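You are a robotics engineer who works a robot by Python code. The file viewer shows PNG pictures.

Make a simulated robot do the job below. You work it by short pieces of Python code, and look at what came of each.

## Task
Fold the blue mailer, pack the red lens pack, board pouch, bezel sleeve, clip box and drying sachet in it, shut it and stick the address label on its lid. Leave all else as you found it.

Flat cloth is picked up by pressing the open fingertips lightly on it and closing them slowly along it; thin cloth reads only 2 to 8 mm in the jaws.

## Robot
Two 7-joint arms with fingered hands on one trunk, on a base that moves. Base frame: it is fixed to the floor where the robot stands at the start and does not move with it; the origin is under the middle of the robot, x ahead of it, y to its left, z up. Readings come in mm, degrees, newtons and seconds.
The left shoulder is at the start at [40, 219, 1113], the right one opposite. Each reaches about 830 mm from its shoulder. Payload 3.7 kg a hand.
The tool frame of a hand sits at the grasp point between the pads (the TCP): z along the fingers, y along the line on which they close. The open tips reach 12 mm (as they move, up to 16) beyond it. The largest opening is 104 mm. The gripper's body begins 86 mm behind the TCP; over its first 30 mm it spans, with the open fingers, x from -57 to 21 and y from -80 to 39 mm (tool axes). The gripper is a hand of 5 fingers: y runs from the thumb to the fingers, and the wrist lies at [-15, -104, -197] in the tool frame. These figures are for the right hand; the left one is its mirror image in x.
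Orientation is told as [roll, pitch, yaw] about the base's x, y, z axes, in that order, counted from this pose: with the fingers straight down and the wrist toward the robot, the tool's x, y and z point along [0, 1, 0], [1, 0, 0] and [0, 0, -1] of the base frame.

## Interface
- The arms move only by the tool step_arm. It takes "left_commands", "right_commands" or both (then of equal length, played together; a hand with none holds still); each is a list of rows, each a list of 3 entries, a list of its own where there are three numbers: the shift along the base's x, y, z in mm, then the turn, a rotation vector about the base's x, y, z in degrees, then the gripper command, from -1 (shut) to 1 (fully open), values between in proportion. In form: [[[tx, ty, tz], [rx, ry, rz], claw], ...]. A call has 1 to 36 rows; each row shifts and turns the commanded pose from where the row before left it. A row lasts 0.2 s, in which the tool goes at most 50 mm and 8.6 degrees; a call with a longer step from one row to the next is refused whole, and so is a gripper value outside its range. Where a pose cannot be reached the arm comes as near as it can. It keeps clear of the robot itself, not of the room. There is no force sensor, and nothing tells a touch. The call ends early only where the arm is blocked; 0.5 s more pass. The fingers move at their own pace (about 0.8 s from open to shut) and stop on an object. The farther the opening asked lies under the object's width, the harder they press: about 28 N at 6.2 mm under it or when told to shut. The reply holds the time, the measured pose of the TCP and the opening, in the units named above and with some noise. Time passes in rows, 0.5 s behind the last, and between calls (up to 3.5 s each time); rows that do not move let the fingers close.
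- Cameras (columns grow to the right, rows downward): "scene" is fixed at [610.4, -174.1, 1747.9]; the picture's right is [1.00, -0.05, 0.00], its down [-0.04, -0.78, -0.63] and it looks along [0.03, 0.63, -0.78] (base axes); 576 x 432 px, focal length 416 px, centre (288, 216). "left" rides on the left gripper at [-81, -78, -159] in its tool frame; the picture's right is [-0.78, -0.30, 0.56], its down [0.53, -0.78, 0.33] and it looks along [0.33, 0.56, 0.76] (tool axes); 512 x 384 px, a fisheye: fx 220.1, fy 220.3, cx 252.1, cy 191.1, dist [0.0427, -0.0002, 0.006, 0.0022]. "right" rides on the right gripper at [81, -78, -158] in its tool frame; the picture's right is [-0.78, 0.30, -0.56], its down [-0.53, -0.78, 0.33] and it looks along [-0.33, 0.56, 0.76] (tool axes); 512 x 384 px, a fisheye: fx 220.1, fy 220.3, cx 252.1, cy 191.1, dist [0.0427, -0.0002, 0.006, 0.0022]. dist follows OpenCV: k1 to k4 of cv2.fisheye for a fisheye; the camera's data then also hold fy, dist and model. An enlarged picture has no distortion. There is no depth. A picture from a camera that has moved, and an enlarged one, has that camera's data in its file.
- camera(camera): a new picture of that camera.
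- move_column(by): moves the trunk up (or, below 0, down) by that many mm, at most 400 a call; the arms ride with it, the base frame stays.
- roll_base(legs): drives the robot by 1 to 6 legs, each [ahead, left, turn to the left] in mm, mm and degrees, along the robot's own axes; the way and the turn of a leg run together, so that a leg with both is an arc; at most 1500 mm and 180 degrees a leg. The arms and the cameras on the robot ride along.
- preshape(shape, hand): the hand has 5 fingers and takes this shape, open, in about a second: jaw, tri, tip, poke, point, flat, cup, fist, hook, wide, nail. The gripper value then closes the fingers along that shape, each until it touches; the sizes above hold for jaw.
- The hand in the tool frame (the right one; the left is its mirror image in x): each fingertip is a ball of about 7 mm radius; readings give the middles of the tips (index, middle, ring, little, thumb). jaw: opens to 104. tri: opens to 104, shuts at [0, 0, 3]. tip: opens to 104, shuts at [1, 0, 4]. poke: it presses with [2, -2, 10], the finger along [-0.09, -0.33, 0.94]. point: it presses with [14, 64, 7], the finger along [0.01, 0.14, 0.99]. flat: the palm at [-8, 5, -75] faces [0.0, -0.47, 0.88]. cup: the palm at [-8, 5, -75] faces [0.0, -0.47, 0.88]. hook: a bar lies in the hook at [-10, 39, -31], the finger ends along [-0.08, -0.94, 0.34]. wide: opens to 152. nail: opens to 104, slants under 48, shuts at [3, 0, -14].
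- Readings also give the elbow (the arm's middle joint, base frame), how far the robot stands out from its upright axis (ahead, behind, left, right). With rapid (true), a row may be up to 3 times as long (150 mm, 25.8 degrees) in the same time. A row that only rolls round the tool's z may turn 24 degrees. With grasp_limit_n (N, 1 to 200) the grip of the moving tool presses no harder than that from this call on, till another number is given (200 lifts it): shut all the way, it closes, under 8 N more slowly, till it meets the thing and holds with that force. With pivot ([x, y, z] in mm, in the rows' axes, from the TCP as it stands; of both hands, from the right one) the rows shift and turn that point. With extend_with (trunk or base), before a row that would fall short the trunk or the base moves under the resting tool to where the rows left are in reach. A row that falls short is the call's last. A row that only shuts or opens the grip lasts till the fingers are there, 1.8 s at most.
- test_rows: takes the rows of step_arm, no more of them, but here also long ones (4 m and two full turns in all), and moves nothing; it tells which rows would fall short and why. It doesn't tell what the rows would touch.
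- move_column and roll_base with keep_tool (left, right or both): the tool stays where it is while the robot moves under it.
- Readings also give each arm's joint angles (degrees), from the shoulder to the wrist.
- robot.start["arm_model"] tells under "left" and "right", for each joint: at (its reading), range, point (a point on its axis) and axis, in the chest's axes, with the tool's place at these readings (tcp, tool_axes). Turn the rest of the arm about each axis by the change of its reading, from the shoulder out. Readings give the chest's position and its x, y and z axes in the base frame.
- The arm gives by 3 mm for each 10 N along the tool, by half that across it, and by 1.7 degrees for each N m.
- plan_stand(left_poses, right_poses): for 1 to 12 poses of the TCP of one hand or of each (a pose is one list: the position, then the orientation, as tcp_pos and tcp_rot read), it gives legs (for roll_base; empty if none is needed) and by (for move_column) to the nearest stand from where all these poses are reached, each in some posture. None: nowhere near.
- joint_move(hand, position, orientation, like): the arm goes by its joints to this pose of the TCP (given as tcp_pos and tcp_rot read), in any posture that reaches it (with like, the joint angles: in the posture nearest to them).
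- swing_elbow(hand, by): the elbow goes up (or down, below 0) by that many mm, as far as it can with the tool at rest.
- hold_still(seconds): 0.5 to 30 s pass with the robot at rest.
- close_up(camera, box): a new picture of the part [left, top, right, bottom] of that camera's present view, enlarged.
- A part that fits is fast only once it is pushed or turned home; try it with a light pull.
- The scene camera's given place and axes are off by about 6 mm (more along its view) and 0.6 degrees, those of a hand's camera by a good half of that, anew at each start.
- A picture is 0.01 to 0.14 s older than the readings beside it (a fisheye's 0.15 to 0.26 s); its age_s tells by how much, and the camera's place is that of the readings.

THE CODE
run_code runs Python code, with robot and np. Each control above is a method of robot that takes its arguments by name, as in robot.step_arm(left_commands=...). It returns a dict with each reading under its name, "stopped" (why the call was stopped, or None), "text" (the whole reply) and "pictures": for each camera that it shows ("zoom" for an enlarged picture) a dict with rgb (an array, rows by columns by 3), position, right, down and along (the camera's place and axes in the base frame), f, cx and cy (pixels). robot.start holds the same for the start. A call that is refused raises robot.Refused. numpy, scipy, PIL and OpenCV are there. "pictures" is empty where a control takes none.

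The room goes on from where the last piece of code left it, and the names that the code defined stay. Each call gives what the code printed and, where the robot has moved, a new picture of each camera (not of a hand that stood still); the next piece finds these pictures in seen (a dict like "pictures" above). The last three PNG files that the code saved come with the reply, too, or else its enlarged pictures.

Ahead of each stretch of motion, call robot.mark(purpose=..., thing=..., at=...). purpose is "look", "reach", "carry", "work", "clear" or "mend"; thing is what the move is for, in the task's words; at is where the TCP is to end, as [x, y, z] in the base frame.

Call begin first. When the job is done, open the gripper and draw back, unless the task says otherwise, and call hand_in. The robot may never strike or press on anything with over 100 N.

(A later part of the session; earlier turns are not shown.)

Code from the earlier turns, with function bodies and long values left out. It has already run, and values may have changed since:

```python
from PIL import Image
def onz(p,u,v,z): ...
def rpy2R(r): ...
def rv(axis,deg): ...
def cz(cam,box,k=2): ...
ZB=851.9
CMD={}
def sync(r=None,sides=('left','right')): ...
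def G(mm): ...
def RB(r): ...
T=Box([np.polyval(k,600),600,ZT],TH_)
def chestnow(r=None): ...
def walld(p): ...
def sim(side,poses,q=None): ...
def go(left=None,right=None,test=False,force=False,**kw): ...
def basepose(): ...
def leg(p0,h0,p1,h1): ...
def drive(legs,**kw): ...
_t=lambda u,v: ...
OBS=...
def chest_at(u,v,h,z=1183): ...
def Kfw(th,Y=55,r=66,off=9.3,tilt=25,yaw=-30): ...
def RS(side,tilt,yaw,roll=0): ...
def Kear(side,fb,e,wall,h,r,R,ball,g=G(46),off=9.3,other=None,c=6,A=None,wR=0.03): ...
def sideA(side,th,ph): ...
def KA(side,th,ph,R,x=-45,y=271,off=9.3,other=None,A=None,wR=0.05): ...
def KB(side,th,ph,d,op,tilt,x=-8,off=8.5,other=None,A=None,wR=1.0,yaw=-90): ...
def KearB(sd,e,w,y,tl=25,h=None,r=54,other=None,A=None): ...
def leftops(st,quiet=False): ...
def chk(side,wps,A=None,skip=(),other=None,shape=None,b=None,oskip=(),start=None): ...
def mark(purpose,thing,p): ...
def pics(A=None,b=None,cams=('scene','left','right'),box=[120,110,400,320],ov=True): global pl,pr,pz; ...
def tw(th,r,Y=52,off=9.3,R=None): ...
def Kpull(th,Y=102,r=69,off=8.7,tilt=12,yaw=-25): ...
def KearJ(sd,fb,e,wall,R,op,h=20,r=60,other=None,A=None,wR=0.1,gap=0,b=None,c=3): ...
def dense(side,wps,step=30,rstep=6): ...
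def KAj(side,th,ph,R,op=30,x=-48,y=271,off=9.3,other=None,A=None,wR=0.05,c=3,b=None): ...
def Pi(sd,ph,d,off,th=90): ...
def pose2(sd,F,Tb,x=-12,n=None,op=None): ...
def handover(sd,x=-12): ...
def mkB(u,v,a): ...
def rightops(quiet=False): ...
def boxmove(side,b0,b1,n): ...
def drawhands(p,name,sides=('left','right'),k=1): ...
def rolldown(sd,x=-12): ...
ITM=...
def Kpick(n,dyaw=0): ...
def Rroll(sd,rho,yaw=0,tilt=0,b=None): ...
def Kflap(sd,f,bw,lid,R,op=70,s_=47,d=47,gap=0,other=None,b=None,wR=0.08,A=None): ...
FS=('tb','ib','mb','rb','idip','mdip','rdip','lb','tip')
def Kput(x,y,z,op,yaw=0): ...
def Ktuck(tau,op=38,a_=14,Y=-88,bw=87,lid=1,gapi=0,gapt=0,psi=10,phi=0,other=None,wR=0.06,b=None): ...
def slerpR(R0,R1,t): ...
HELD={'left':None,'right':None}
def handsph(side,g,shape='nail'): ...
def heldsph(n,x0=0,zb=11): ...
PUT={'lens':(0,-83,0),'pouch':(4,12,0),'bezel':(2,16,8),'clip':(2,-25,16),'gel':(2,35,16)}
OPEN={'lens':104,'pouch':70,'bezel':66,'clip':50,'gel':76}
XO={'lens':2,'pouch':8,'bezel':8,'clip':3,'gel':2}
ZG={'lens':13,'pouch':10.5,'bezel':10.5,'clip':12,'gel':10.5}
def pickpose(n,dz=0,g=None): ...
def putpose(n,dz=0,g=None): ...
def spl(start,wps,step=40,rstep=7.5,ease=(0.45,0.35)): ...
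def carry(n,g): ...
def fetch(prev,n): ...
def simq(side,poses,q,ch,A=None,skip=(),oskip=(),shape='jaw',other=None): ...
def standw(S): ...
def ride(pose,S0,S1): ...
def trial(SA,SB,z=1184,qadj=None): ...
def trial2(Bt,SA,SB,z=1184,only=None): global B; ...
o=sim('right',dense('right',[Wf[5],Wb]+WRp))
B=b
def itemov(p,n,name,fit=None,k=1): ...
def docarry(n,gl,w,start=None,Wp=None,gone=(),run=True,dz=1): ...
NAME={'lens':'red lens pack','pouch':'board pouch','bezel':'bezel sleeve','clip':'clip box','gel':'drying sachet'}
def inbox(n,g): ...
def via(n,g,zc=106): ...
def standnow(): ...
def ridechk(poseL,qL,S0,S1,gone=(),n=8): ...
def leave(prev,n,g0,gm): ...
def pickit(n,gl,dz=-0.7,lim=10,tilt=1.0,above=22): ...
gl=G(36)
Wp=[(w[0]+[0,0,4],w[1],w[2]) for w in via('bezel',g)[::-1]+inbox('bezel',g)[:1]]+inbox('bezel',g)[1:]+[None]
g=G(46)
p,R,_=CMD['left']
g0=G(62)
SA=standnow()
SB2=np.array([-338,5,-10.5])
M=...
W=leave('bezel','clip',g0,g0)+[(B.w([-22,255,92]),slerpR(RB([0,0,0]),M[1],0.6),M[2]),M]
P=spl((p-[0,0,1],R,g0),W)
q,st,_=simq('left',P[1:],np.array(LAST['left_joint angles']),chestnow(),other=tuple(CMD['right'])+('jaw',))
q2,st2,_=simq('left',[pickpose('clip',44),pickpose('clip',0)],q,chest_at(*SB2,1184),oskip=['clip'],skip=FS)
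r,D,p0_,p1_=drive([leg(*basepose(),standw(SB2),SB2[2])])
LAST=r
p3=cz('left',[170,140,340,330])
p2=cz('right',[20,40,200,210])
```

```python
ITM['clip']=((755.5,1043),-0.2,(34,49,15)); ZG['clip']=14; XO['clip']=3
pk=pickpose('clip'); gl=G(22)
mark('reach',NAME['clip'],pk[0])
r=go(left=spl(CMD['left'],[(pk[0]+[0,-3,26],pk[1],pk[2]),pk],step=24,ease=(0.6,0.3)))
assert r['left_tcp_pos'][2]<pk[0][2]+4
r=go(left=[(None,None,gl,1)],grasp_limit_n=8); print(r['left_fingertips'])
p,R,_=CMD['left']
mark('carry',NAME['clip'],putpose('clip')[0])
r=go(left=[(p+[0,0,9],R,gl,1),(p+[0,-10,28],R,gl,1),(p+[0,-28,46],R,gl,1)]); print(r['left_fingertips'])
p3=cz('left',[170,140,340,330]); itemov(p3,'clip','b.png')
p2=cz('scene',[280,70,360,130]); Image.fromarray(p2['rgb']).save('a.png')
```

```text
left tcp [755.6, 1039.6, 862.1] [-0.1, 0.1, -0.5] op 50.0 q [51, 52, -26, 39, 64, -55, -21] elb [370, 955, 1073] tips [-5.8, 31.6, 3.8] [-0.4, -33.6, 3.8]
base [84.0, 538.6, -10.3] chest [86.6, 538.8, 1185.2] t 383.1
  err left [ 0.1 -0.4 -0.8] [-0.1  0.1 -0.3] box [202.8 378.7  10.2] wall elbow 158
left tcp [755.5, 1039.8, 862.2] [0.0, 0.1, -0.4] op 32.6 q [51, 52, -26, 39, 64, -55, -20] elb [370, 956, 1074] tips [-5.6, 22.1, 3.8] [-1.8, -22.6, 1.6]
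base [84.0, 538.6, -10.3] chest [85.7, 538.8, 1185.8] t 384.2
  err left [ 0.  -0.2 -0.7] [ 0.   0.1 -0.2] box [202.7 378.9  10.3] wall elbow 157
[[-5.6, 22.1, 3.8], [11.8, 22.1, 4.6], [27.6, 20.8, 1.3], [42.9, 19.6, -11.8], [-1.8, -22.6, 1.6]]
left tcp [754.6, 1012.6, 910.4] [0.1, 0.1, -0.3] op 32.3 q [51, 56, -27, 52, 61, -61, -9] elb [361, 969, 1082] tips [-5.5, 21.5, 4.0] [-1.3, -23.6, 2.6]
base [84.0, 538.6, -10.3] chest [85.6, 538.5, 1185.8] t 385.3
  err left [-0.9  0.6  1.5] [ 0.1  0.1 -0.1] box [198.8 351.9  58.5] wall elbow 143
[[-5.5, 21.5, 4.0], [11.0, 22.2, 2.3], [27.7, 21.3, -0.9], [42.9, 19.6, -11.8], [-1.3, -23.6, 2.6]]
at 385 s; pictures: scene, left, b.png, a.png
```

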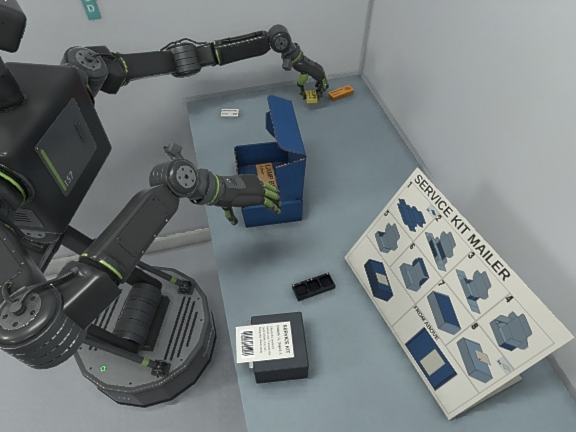

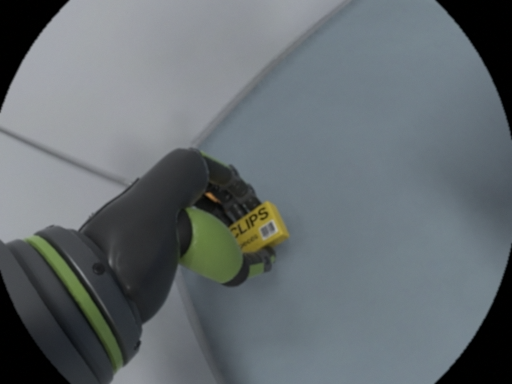

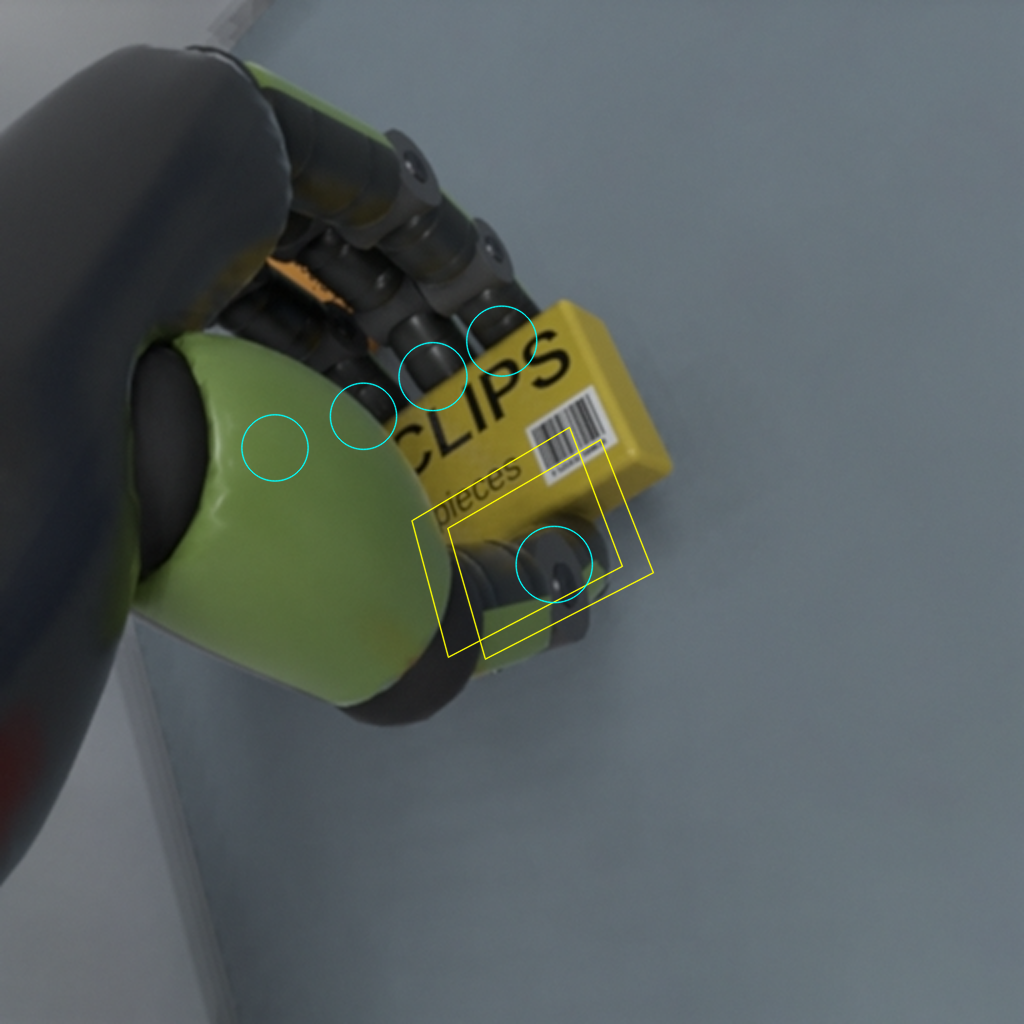

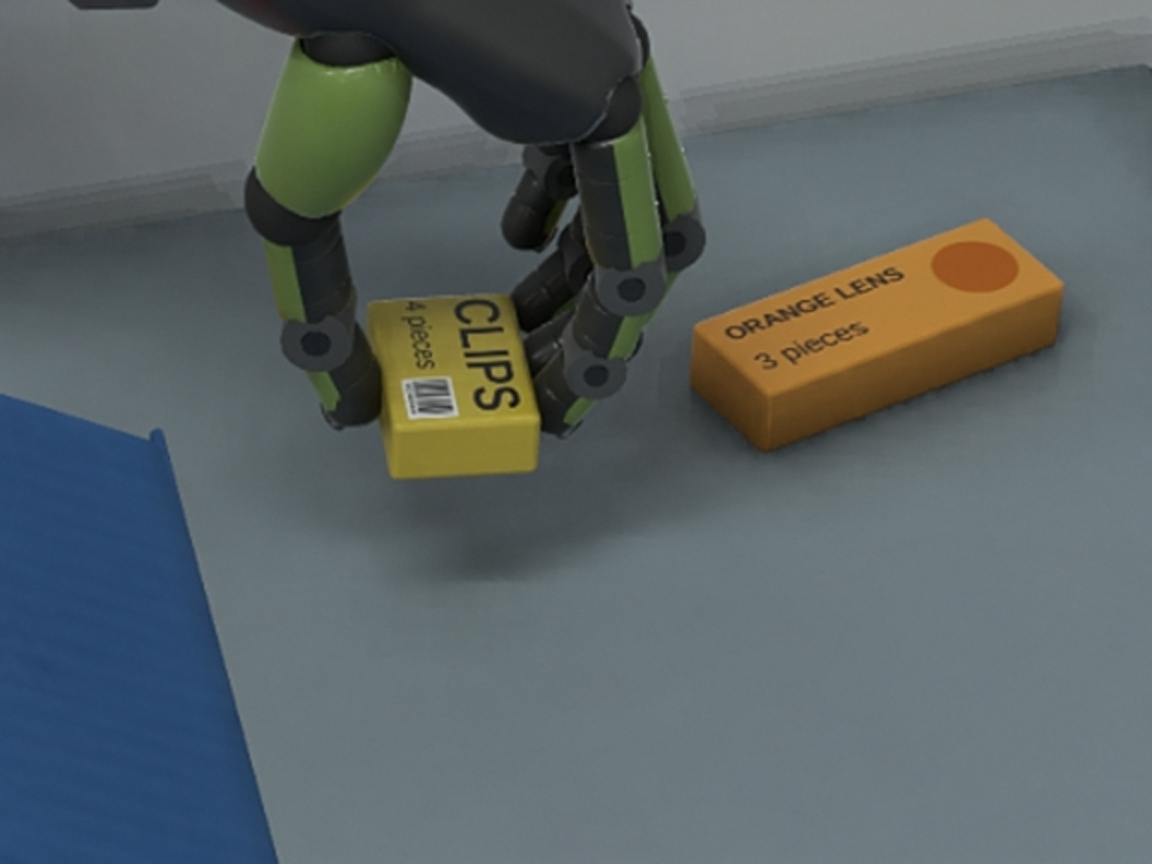

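```python
SA=np.array([-414,-90,0.]); OBS.pop('clip',None)
r,D,p0_,p1_=drive([leg(*basepose(),standw(SA),SA[2])]); LAST=r; sync(r); print(standnow(),r['left_opening'])
assert r['left_opening']>28
PUT['clip']=(5,-22,17); PUT['gel']=(7,42,17); ZG['clip']=13.5
g=G(34); Rb=RB([0,0,0])
Wp=[(B.w([-22,255,96]),slerpR(Rb,CMD['left'][1],0.55),g)]+via('clip',g)[::-1][-2:]+inbox('clip',g)+[None]
r=docarry('clip',gl,34,Wp=Wp,dz=1)
p3=cz('left',[130,110,400,350]); Image.fromarray(p3['rgb']).save('b.png')
p2=cz('right',[80,60,230,200]); Image.fromarray(p2['rgb']).save('c.png')
```

```text
left tcp [607.0, 1012.3, 908.9] [-0.1, 0.1, 9.6] op 31.5 q [51, 56, -27, 51, 61, -61, -10] elb [228, 901, 1079] tips [-6.2, 21.9, 3.3] [1.7, -23.9, 3.0]
right tcp [526.6, 376.8, 1060.3] [-0.2, -10.1, 33.3] op 73.2 q [99, 41, -91, 115, -116, 57, -130] elb [313, 16, 1228] tips [6.9, 42.8, 4.5] [-0.1, -42.9, 3.1]
base [24.6, 428.8, -0.3] chest [30.5, 429.8, 1185.2] t 387.2
  err left [3.3 0.7 0. ]
  err right [ 3.1 -0.7  0.1]
[-418.2  -86.8   -0.3] 31.5
14 {'err': 0, 'pan': (14, 'item', 'bL'), 'env': (46, 'elb', 'wall'), 'trunk': 236, 'wall': 129, 'q4': (58, 115), 'lim': 22, 'oh': 91} (31, 'mpip', 'bw')
left tcp [602.9, 616.8, 885.4] [0.3, 0.2, 6.2] op 32.0 q [47, 32, -46, 96, 27, -83, 48] elb [279, 802, 1007] tips [-6.1, 22.5, 3.9] [-0.3, -23.7, 3.2]
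base [24.7, 428.9, -0.3] chest [31.3, 429.5, 1185.7] t 390.4
  err left [-0.6  0.2  2. ] [ 0.3  0.2 -0.1] box [  4.4 -24.7  33.5] wall elbow 289
at 390 s; pictures: scene, right, left, b.png, c.png
```

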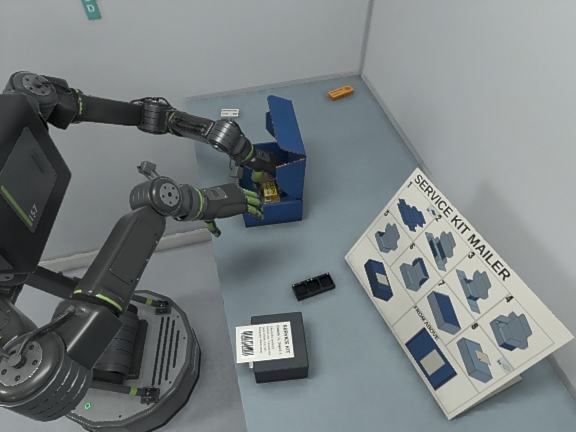

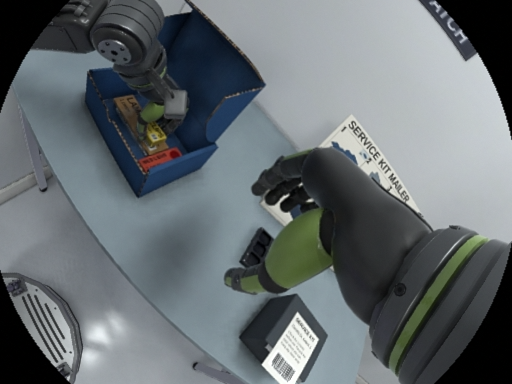

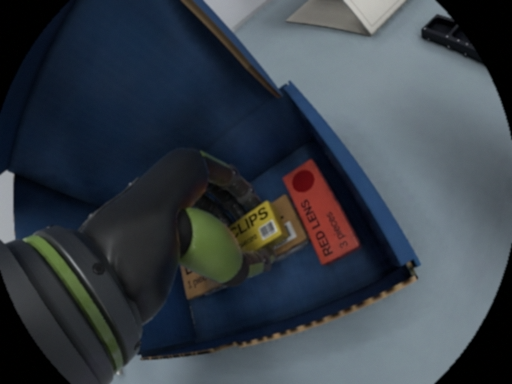

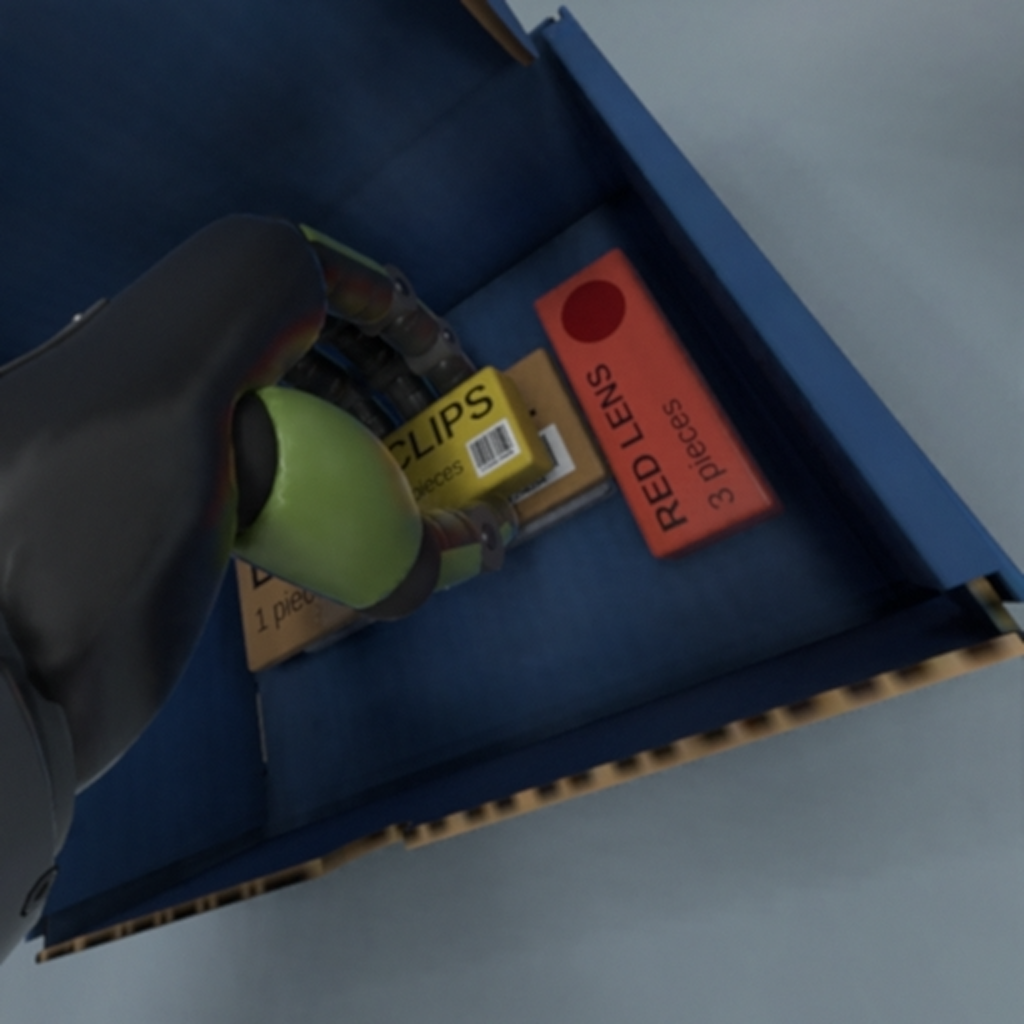

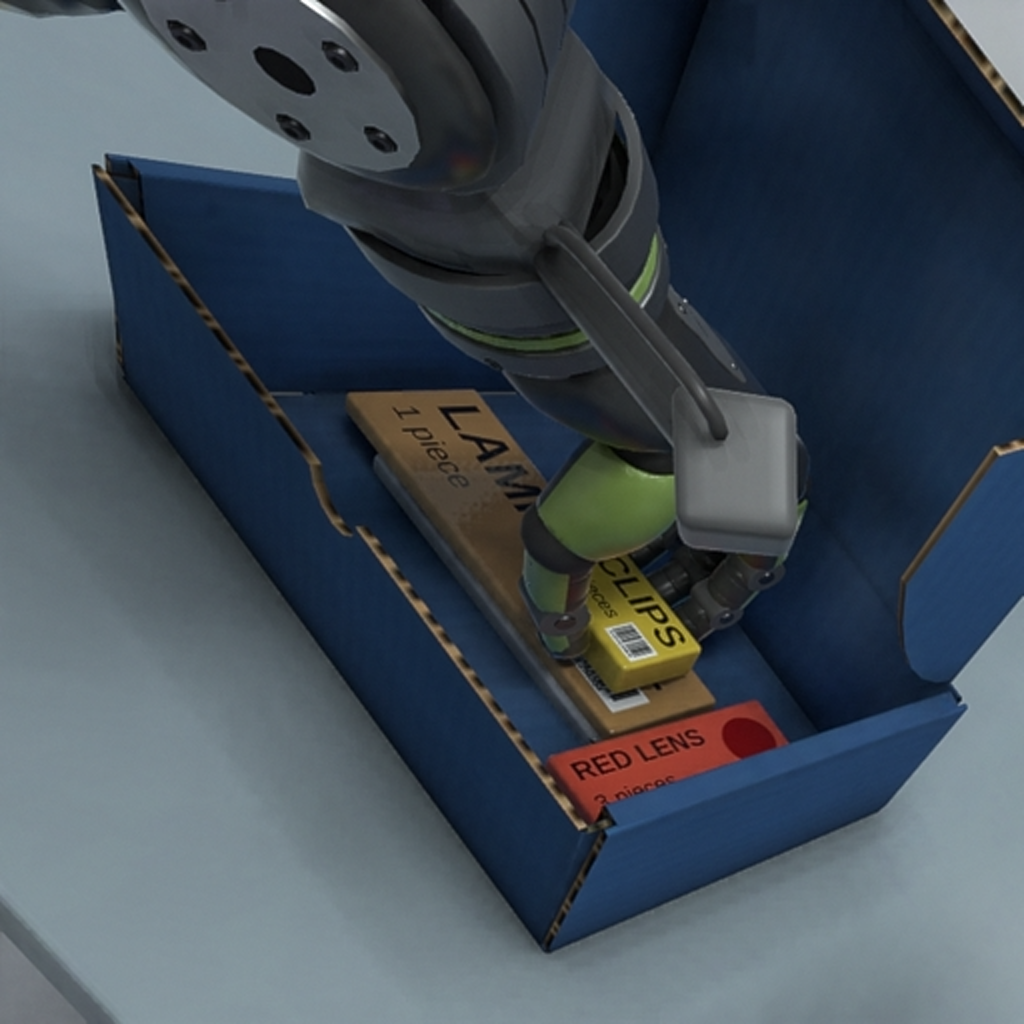

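```python
p,R,_=CMD['left']; g0=G(52)
ITM['gel']=((475.5,1006.5),-3.1,(59,39,7.5)); ZG['gel']=10.5; XO['gel']=3
W=leave('clip','gel',g0,g0)+via('gel',G(OPEN['gel']))[2:]+[pickpose('gel',30)]
P=spl((p-[0,0,1.5],R,g0),W)
q,st,Q=simq('left',P[1:],np.array(LAST['left_joint angles']),chestnow(),oskip=['gel'],other=tuple(CMD['right'])+('jaw',)); print(len(P),st,q.round())
q2,st2,_=simq('left',[pickpose('gel',15),pickpose('gel',0)],q,chestnow(),oskip=['gel'],skip=FS); print(st2,q2.round())
o=sim('left',P); print([(round(walld(x[2][3])),round(walld(x[2][5]))) for x in o])
```

```text
14 {'err': 0, 'pan': (16, 'mb', 'bL'), 'env': (10, 'elb', 'wall'), 'trunk': 236, 'wall': 91, 'q4': (80, 115), 'lim': 21, 'oh': 92} [  5.  86. -19.  80. 100. -39. -18.]
{'err': 0, 'pan': (200, 'cam', 'sL'), 'env': (11, 'wrist', 'wall'), 'trunk': 337, 'wall': 91, 'q4': (78, 79), 'lim': 63, 'oh': 1000.0} [  5.  82. -20.  78.  97. -38. -19.]
Traceback (most recent call last):
  File "code226", line 7, in <module>
    o=sim('left',P); print([(round(walld(x[2][3])),round(walld(x[2][5]))) for x in o])
  File "code52", line 5, in sim
    for p,R,g in poses:
        ^^^^^
ValueError: too many values to unpack (expected 3)
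at 390 s; pictures: none, as the robot has not moved
```

```python
mark('clear',NAME['clip'],p+[0,0,60])
r=go(left=[(p-[0,0,1.5],R,gl,1),(None,None,g0,1)],quiet=True,grasp_limit_n=200)
mark('reach',NAME['gel'],pickpose('gel')[0])
r=go(left=P)
p3=cz('left',[170,140,340,330]); itemov(p3,'gel','b.png')
p2=cz('right',[80,60,230,200]); Image.fromarray(p2['rgb']).save('c.png')
```

```text
left tcp [475.3, 1005.6, 892.7] [-0.1, -0.1, -2.8] op 74.0 q [6, 87, -21, 80, 100, -39, -17] elb [94, 965, 1165] tips [-5.7, 44.7, 3.9] [-0.6, -45.7, 3.3]
base [24.7, 428.9, -0.3] chest [30.2, 430.6, 1185.6] t 395.8
  err left [-0.   2.1  3.3] [-0.1 -0.1  0.3] box [-79.6 375.8  40.8] wall elbow 91
at 396 s; pictures: scene, left, b.png, c.png
```

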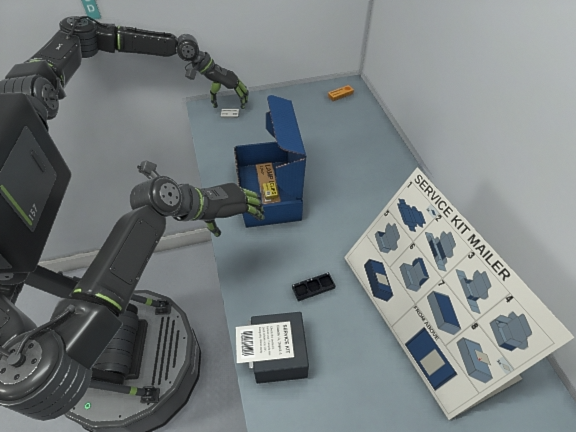

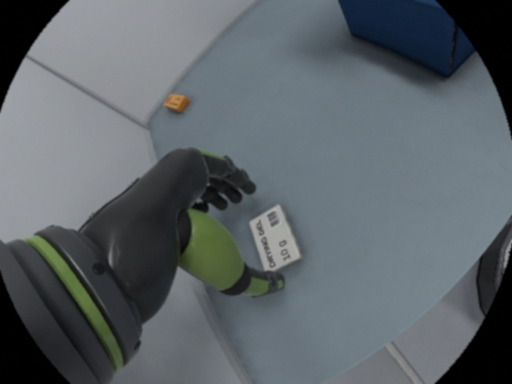

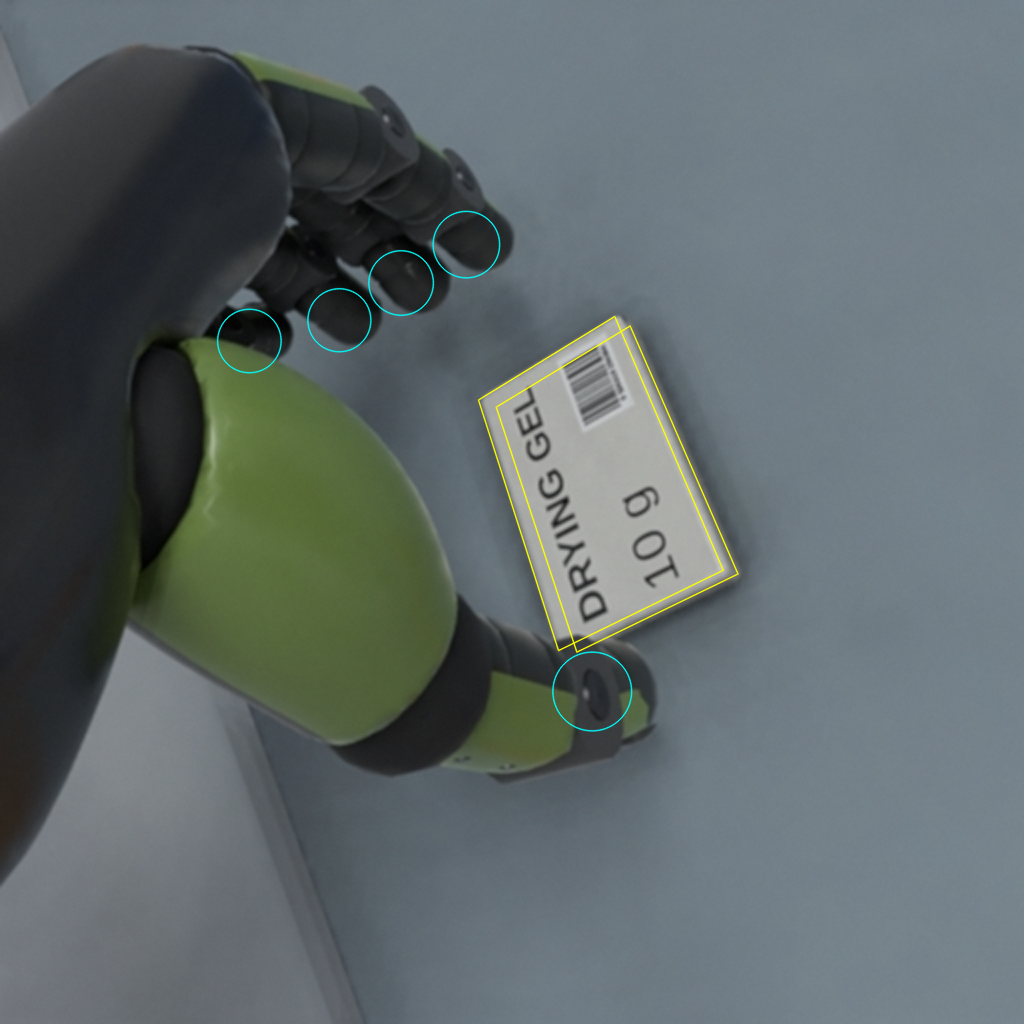

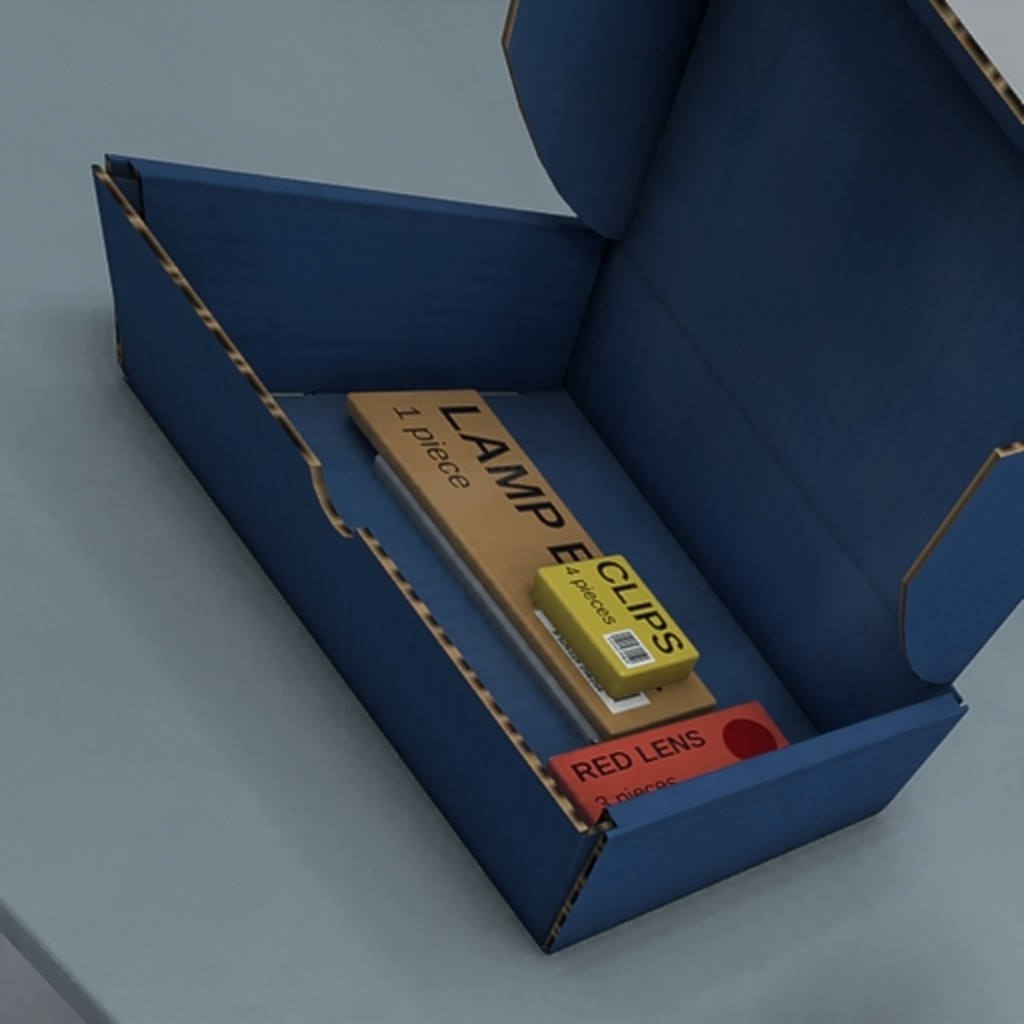

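```python
gl=G(46); pk=pickpose('gel',-2.2); Rk=rv([0,0,1],-3.1)@rpy2R([0,-0.8,0]); pk=(pk[0]+[0,-0.5,0],Rk,pk[2])
mark('reach',NAME['gel'],pk[0])
r=go(left=[(pk[0]+[0,0,15],Rk,None,1),(pk[0]+[0,0,3],Rk,None,1),(pk[0],Rk,None,1)],force=True)
r=go(left=[(None,None,gl,1)],grasp_limit_n=5,force=True); print(r['left_fingertips'])
PUT['gel']=(6,36,17); ZG['gel']=13
if r['left_opening']>50:
    p,R,_=CMD['left']; mark('carry',NAME['gel'],putpose('gel')[0])
    r=go(left=[(p+[0,0,7],R,gl,1),(p+[0,0,16],R,gl,1),(p+[0,-2,32],R,gl,1)],force=True); print(r['left_fingertips'])
p3=cz('left',[170,140,340,330]); itemov(p3,'gel','b.png')
p2=cz('scene',[195,80,265,135]); Image.fromarray(p2['rgb']).save('a.png')
```

```text
left tcp [476.1, 1004.5, 859.4] [-0.1, -0.7, -2.7] op 73.8 q [6, 83, -22, 79, 98, -37, -19] elb [93, 960, 1143] tips [-5.7, 44.7, 3.9] [0.2, -47.5, 2.7]
base [24.7, 428.9, -0.3] chest [29.1, 429.5, 1186.5] t 396.9
  err left [0.8 1.5 2.2] [-0.1  0.1  0.4] box [-78.9 374.6   7.5] wall elbow 96
left tcp [475.6, 1005.0, 859.9] [-0.1, -0.5, -2.8] op 56.3 q [6, 83, -22, 78, 98, -37, -19] elb [97, 958, 1141] tips [-5.6, 32.9, 4.2] [0.5, -38.8, 2.5]
base [24.7, 428.9, -0.2] chest [28.7, 429.4, 1186.5] t 397.6
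  err left [0.3 2.  2.7] [-0.1  0.3  0.3] box [-79.4 375.1   8. ] wall elbow 99
[[-5.6, 32.9, 4.2], [11.8, 33.8, 4.7], [28.3, 32.0, 0.4], [42.7, 32.5, -11.5], [0.5, -38.8, 2.5]]
left tcp [474.8, 1000.9, 890.1] [-0.1, -0.5, -2.8] op 52.1 q [5, 88, -21, 82, 101, -37, -17] elb [92, 965, 1170] tips [-5.5, 31.8, 3.4] [-0.1, -36.7, 2.7]
base [24.7, 428.9, -0.3] chest [30.4, 430.3, 1185.5] t 398.7
  err left [-0.5 -0.1  0.9] [-0.1  0.3  0.3] box [-80.6 371.2  38.2] wall elbow 91
[[-5.5, 31.8, 3.4], [11.4, 32.4, 4.0], [28.0, 27.6, 0.7], [41.7, 29.2, -12.1], [-0.1, -36.7, 2.7]]
at 399 s; pictures: scene, left, b.png, a.png
```

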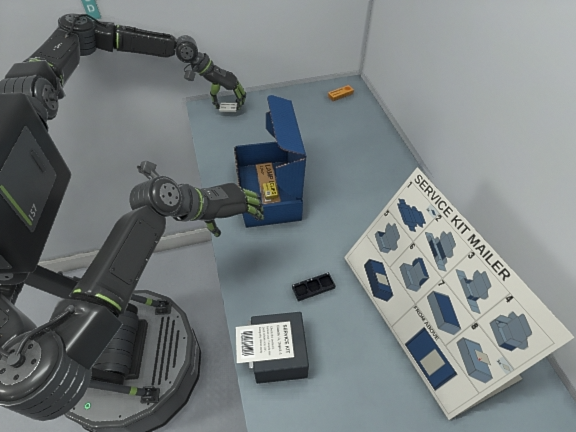

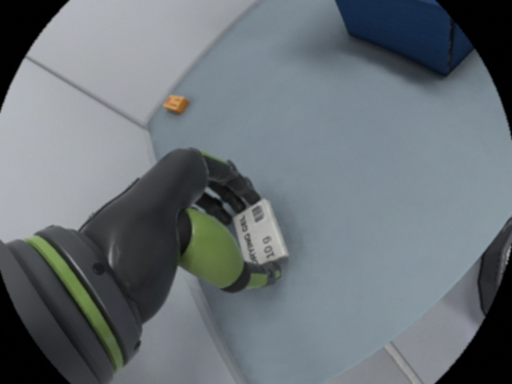

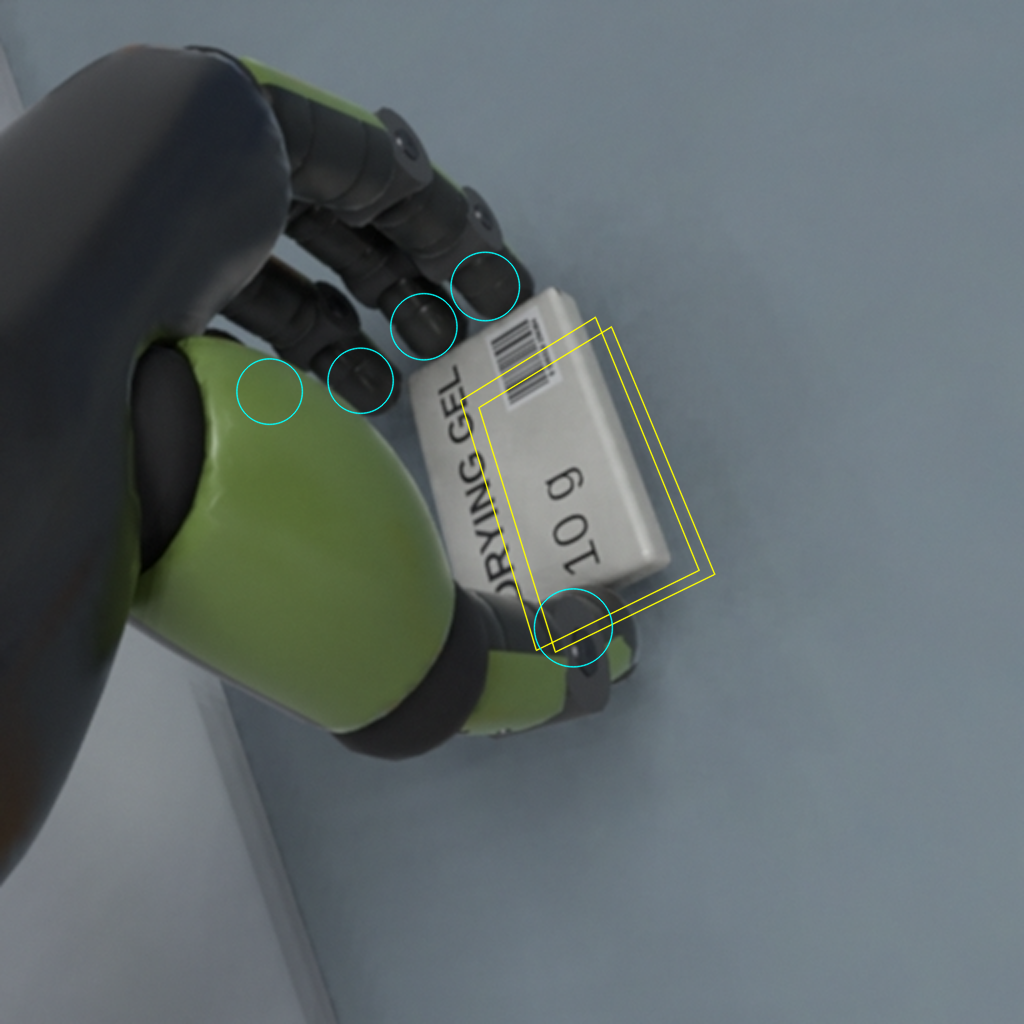

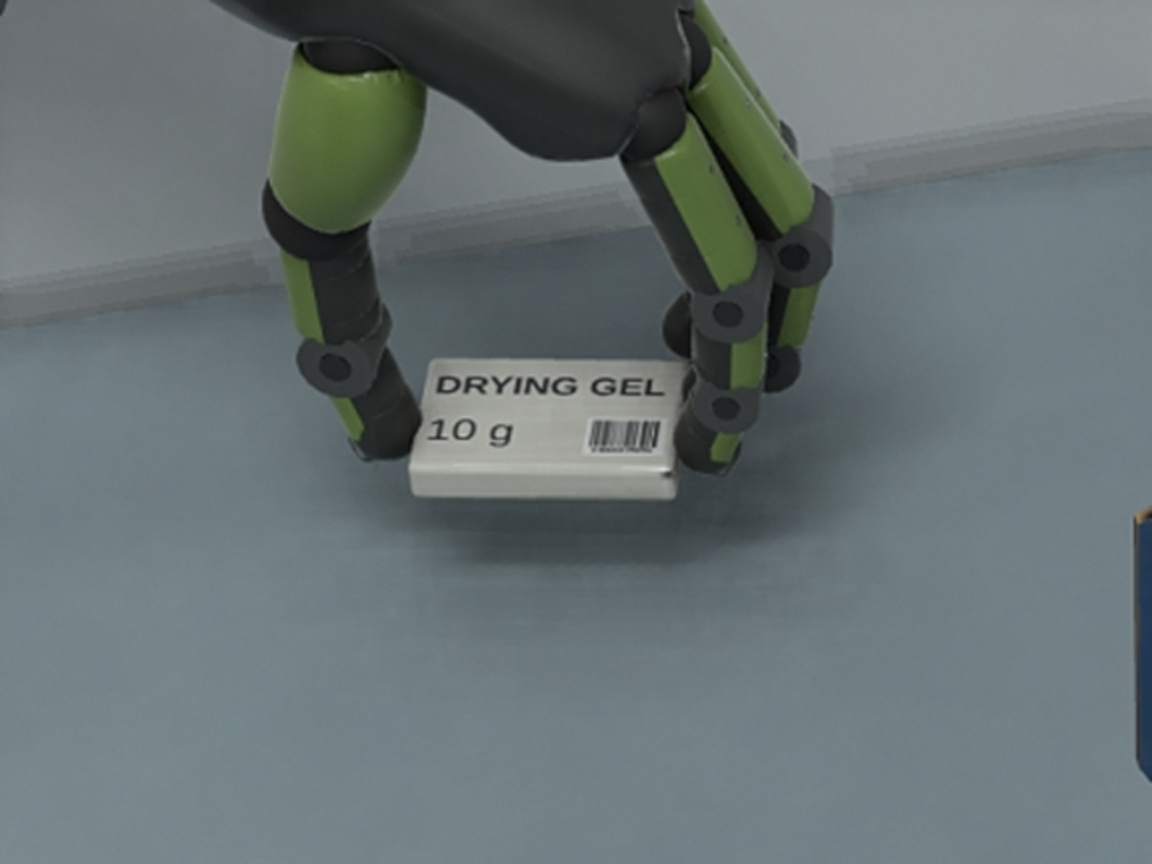

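```python
g=G(56); PUT['gel']=(7,36,17)
V=via('gel',g)[::-1]; V[-1]=(B.w([-52,66,106]),V[-1][1],g)
Wp=[(w[0]+[0,0,2],w[1],w[2]) for w in V]+[(B.w([-22,36,95]),RB([0,0,0]),g),(B.w([3,32,62]),RB([0,0,0]),g),putpose('gel',0,g)]
HELD['left']=heldsph('gel',3,14); P=spl((CMD['left'][0],CMD['left'][1],g),Wp)
q,st,Q=simq('left',P[:-2],np.array(LAST['left_joint angles']),chestnow(),oskip=['gel'],other=tuple(CMD['right'])+('jaw',)); HELD['left']=None; print(len(P),st,q.round())
assert st['err']<3 and st['pan'][0]>5 and st['wall']>78
mark('carry',NAME['gel'],P[-1][0])
r=go(left=[(x[0],x[1],gl,1) for x in P],force=True); print(r['left_fingertips'])
p3=cz('left',[130,110,400,350]); Image.fromarray(p3['rgb']).save('b.png')
p2=cz('right',[80,60,230,200]); Image.fromarray(p2['rgb']).save('c.png')
```

```text
13 {'err': 0, 'pan': (13, 'lpip', 'lfL'), 'env': (9, 'elb', 'wall'), 'trunk': 250, 'wall': 92, 'q4': (85, 114), 'lim': 25, 'oh': 147} [ 46.  40. -39. 101.  33. -85.  42.]
left tcp [597.9, 676.7, 882.8] [0.0, 0.0, 6.3] op 49.8 q [43, 40, -40, 97, 31, -79, 42] elb [253, 839, 1009] tips [-6.2, 31.2, 4.6] [-1.2, -35.5, 3.0]
base [24.7, 428.9, -0.3] chest [31.4, 430.0, 1182.6] t 401.7
  err left [-1.2  2.2  0.9] [ 0.  0. -0.] box [ 6.  35.4 30.9] wall elbow 248
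[[-6.2, 31.2, 4.6], [11.0, 31.0, 3.8], [27.9, 24.4, -1.0], [42.0, 26.4, -12.1], [-1.2, -35.5, 3.0]]
at 402 s; pictures: scene, left, b.png, c.png
```

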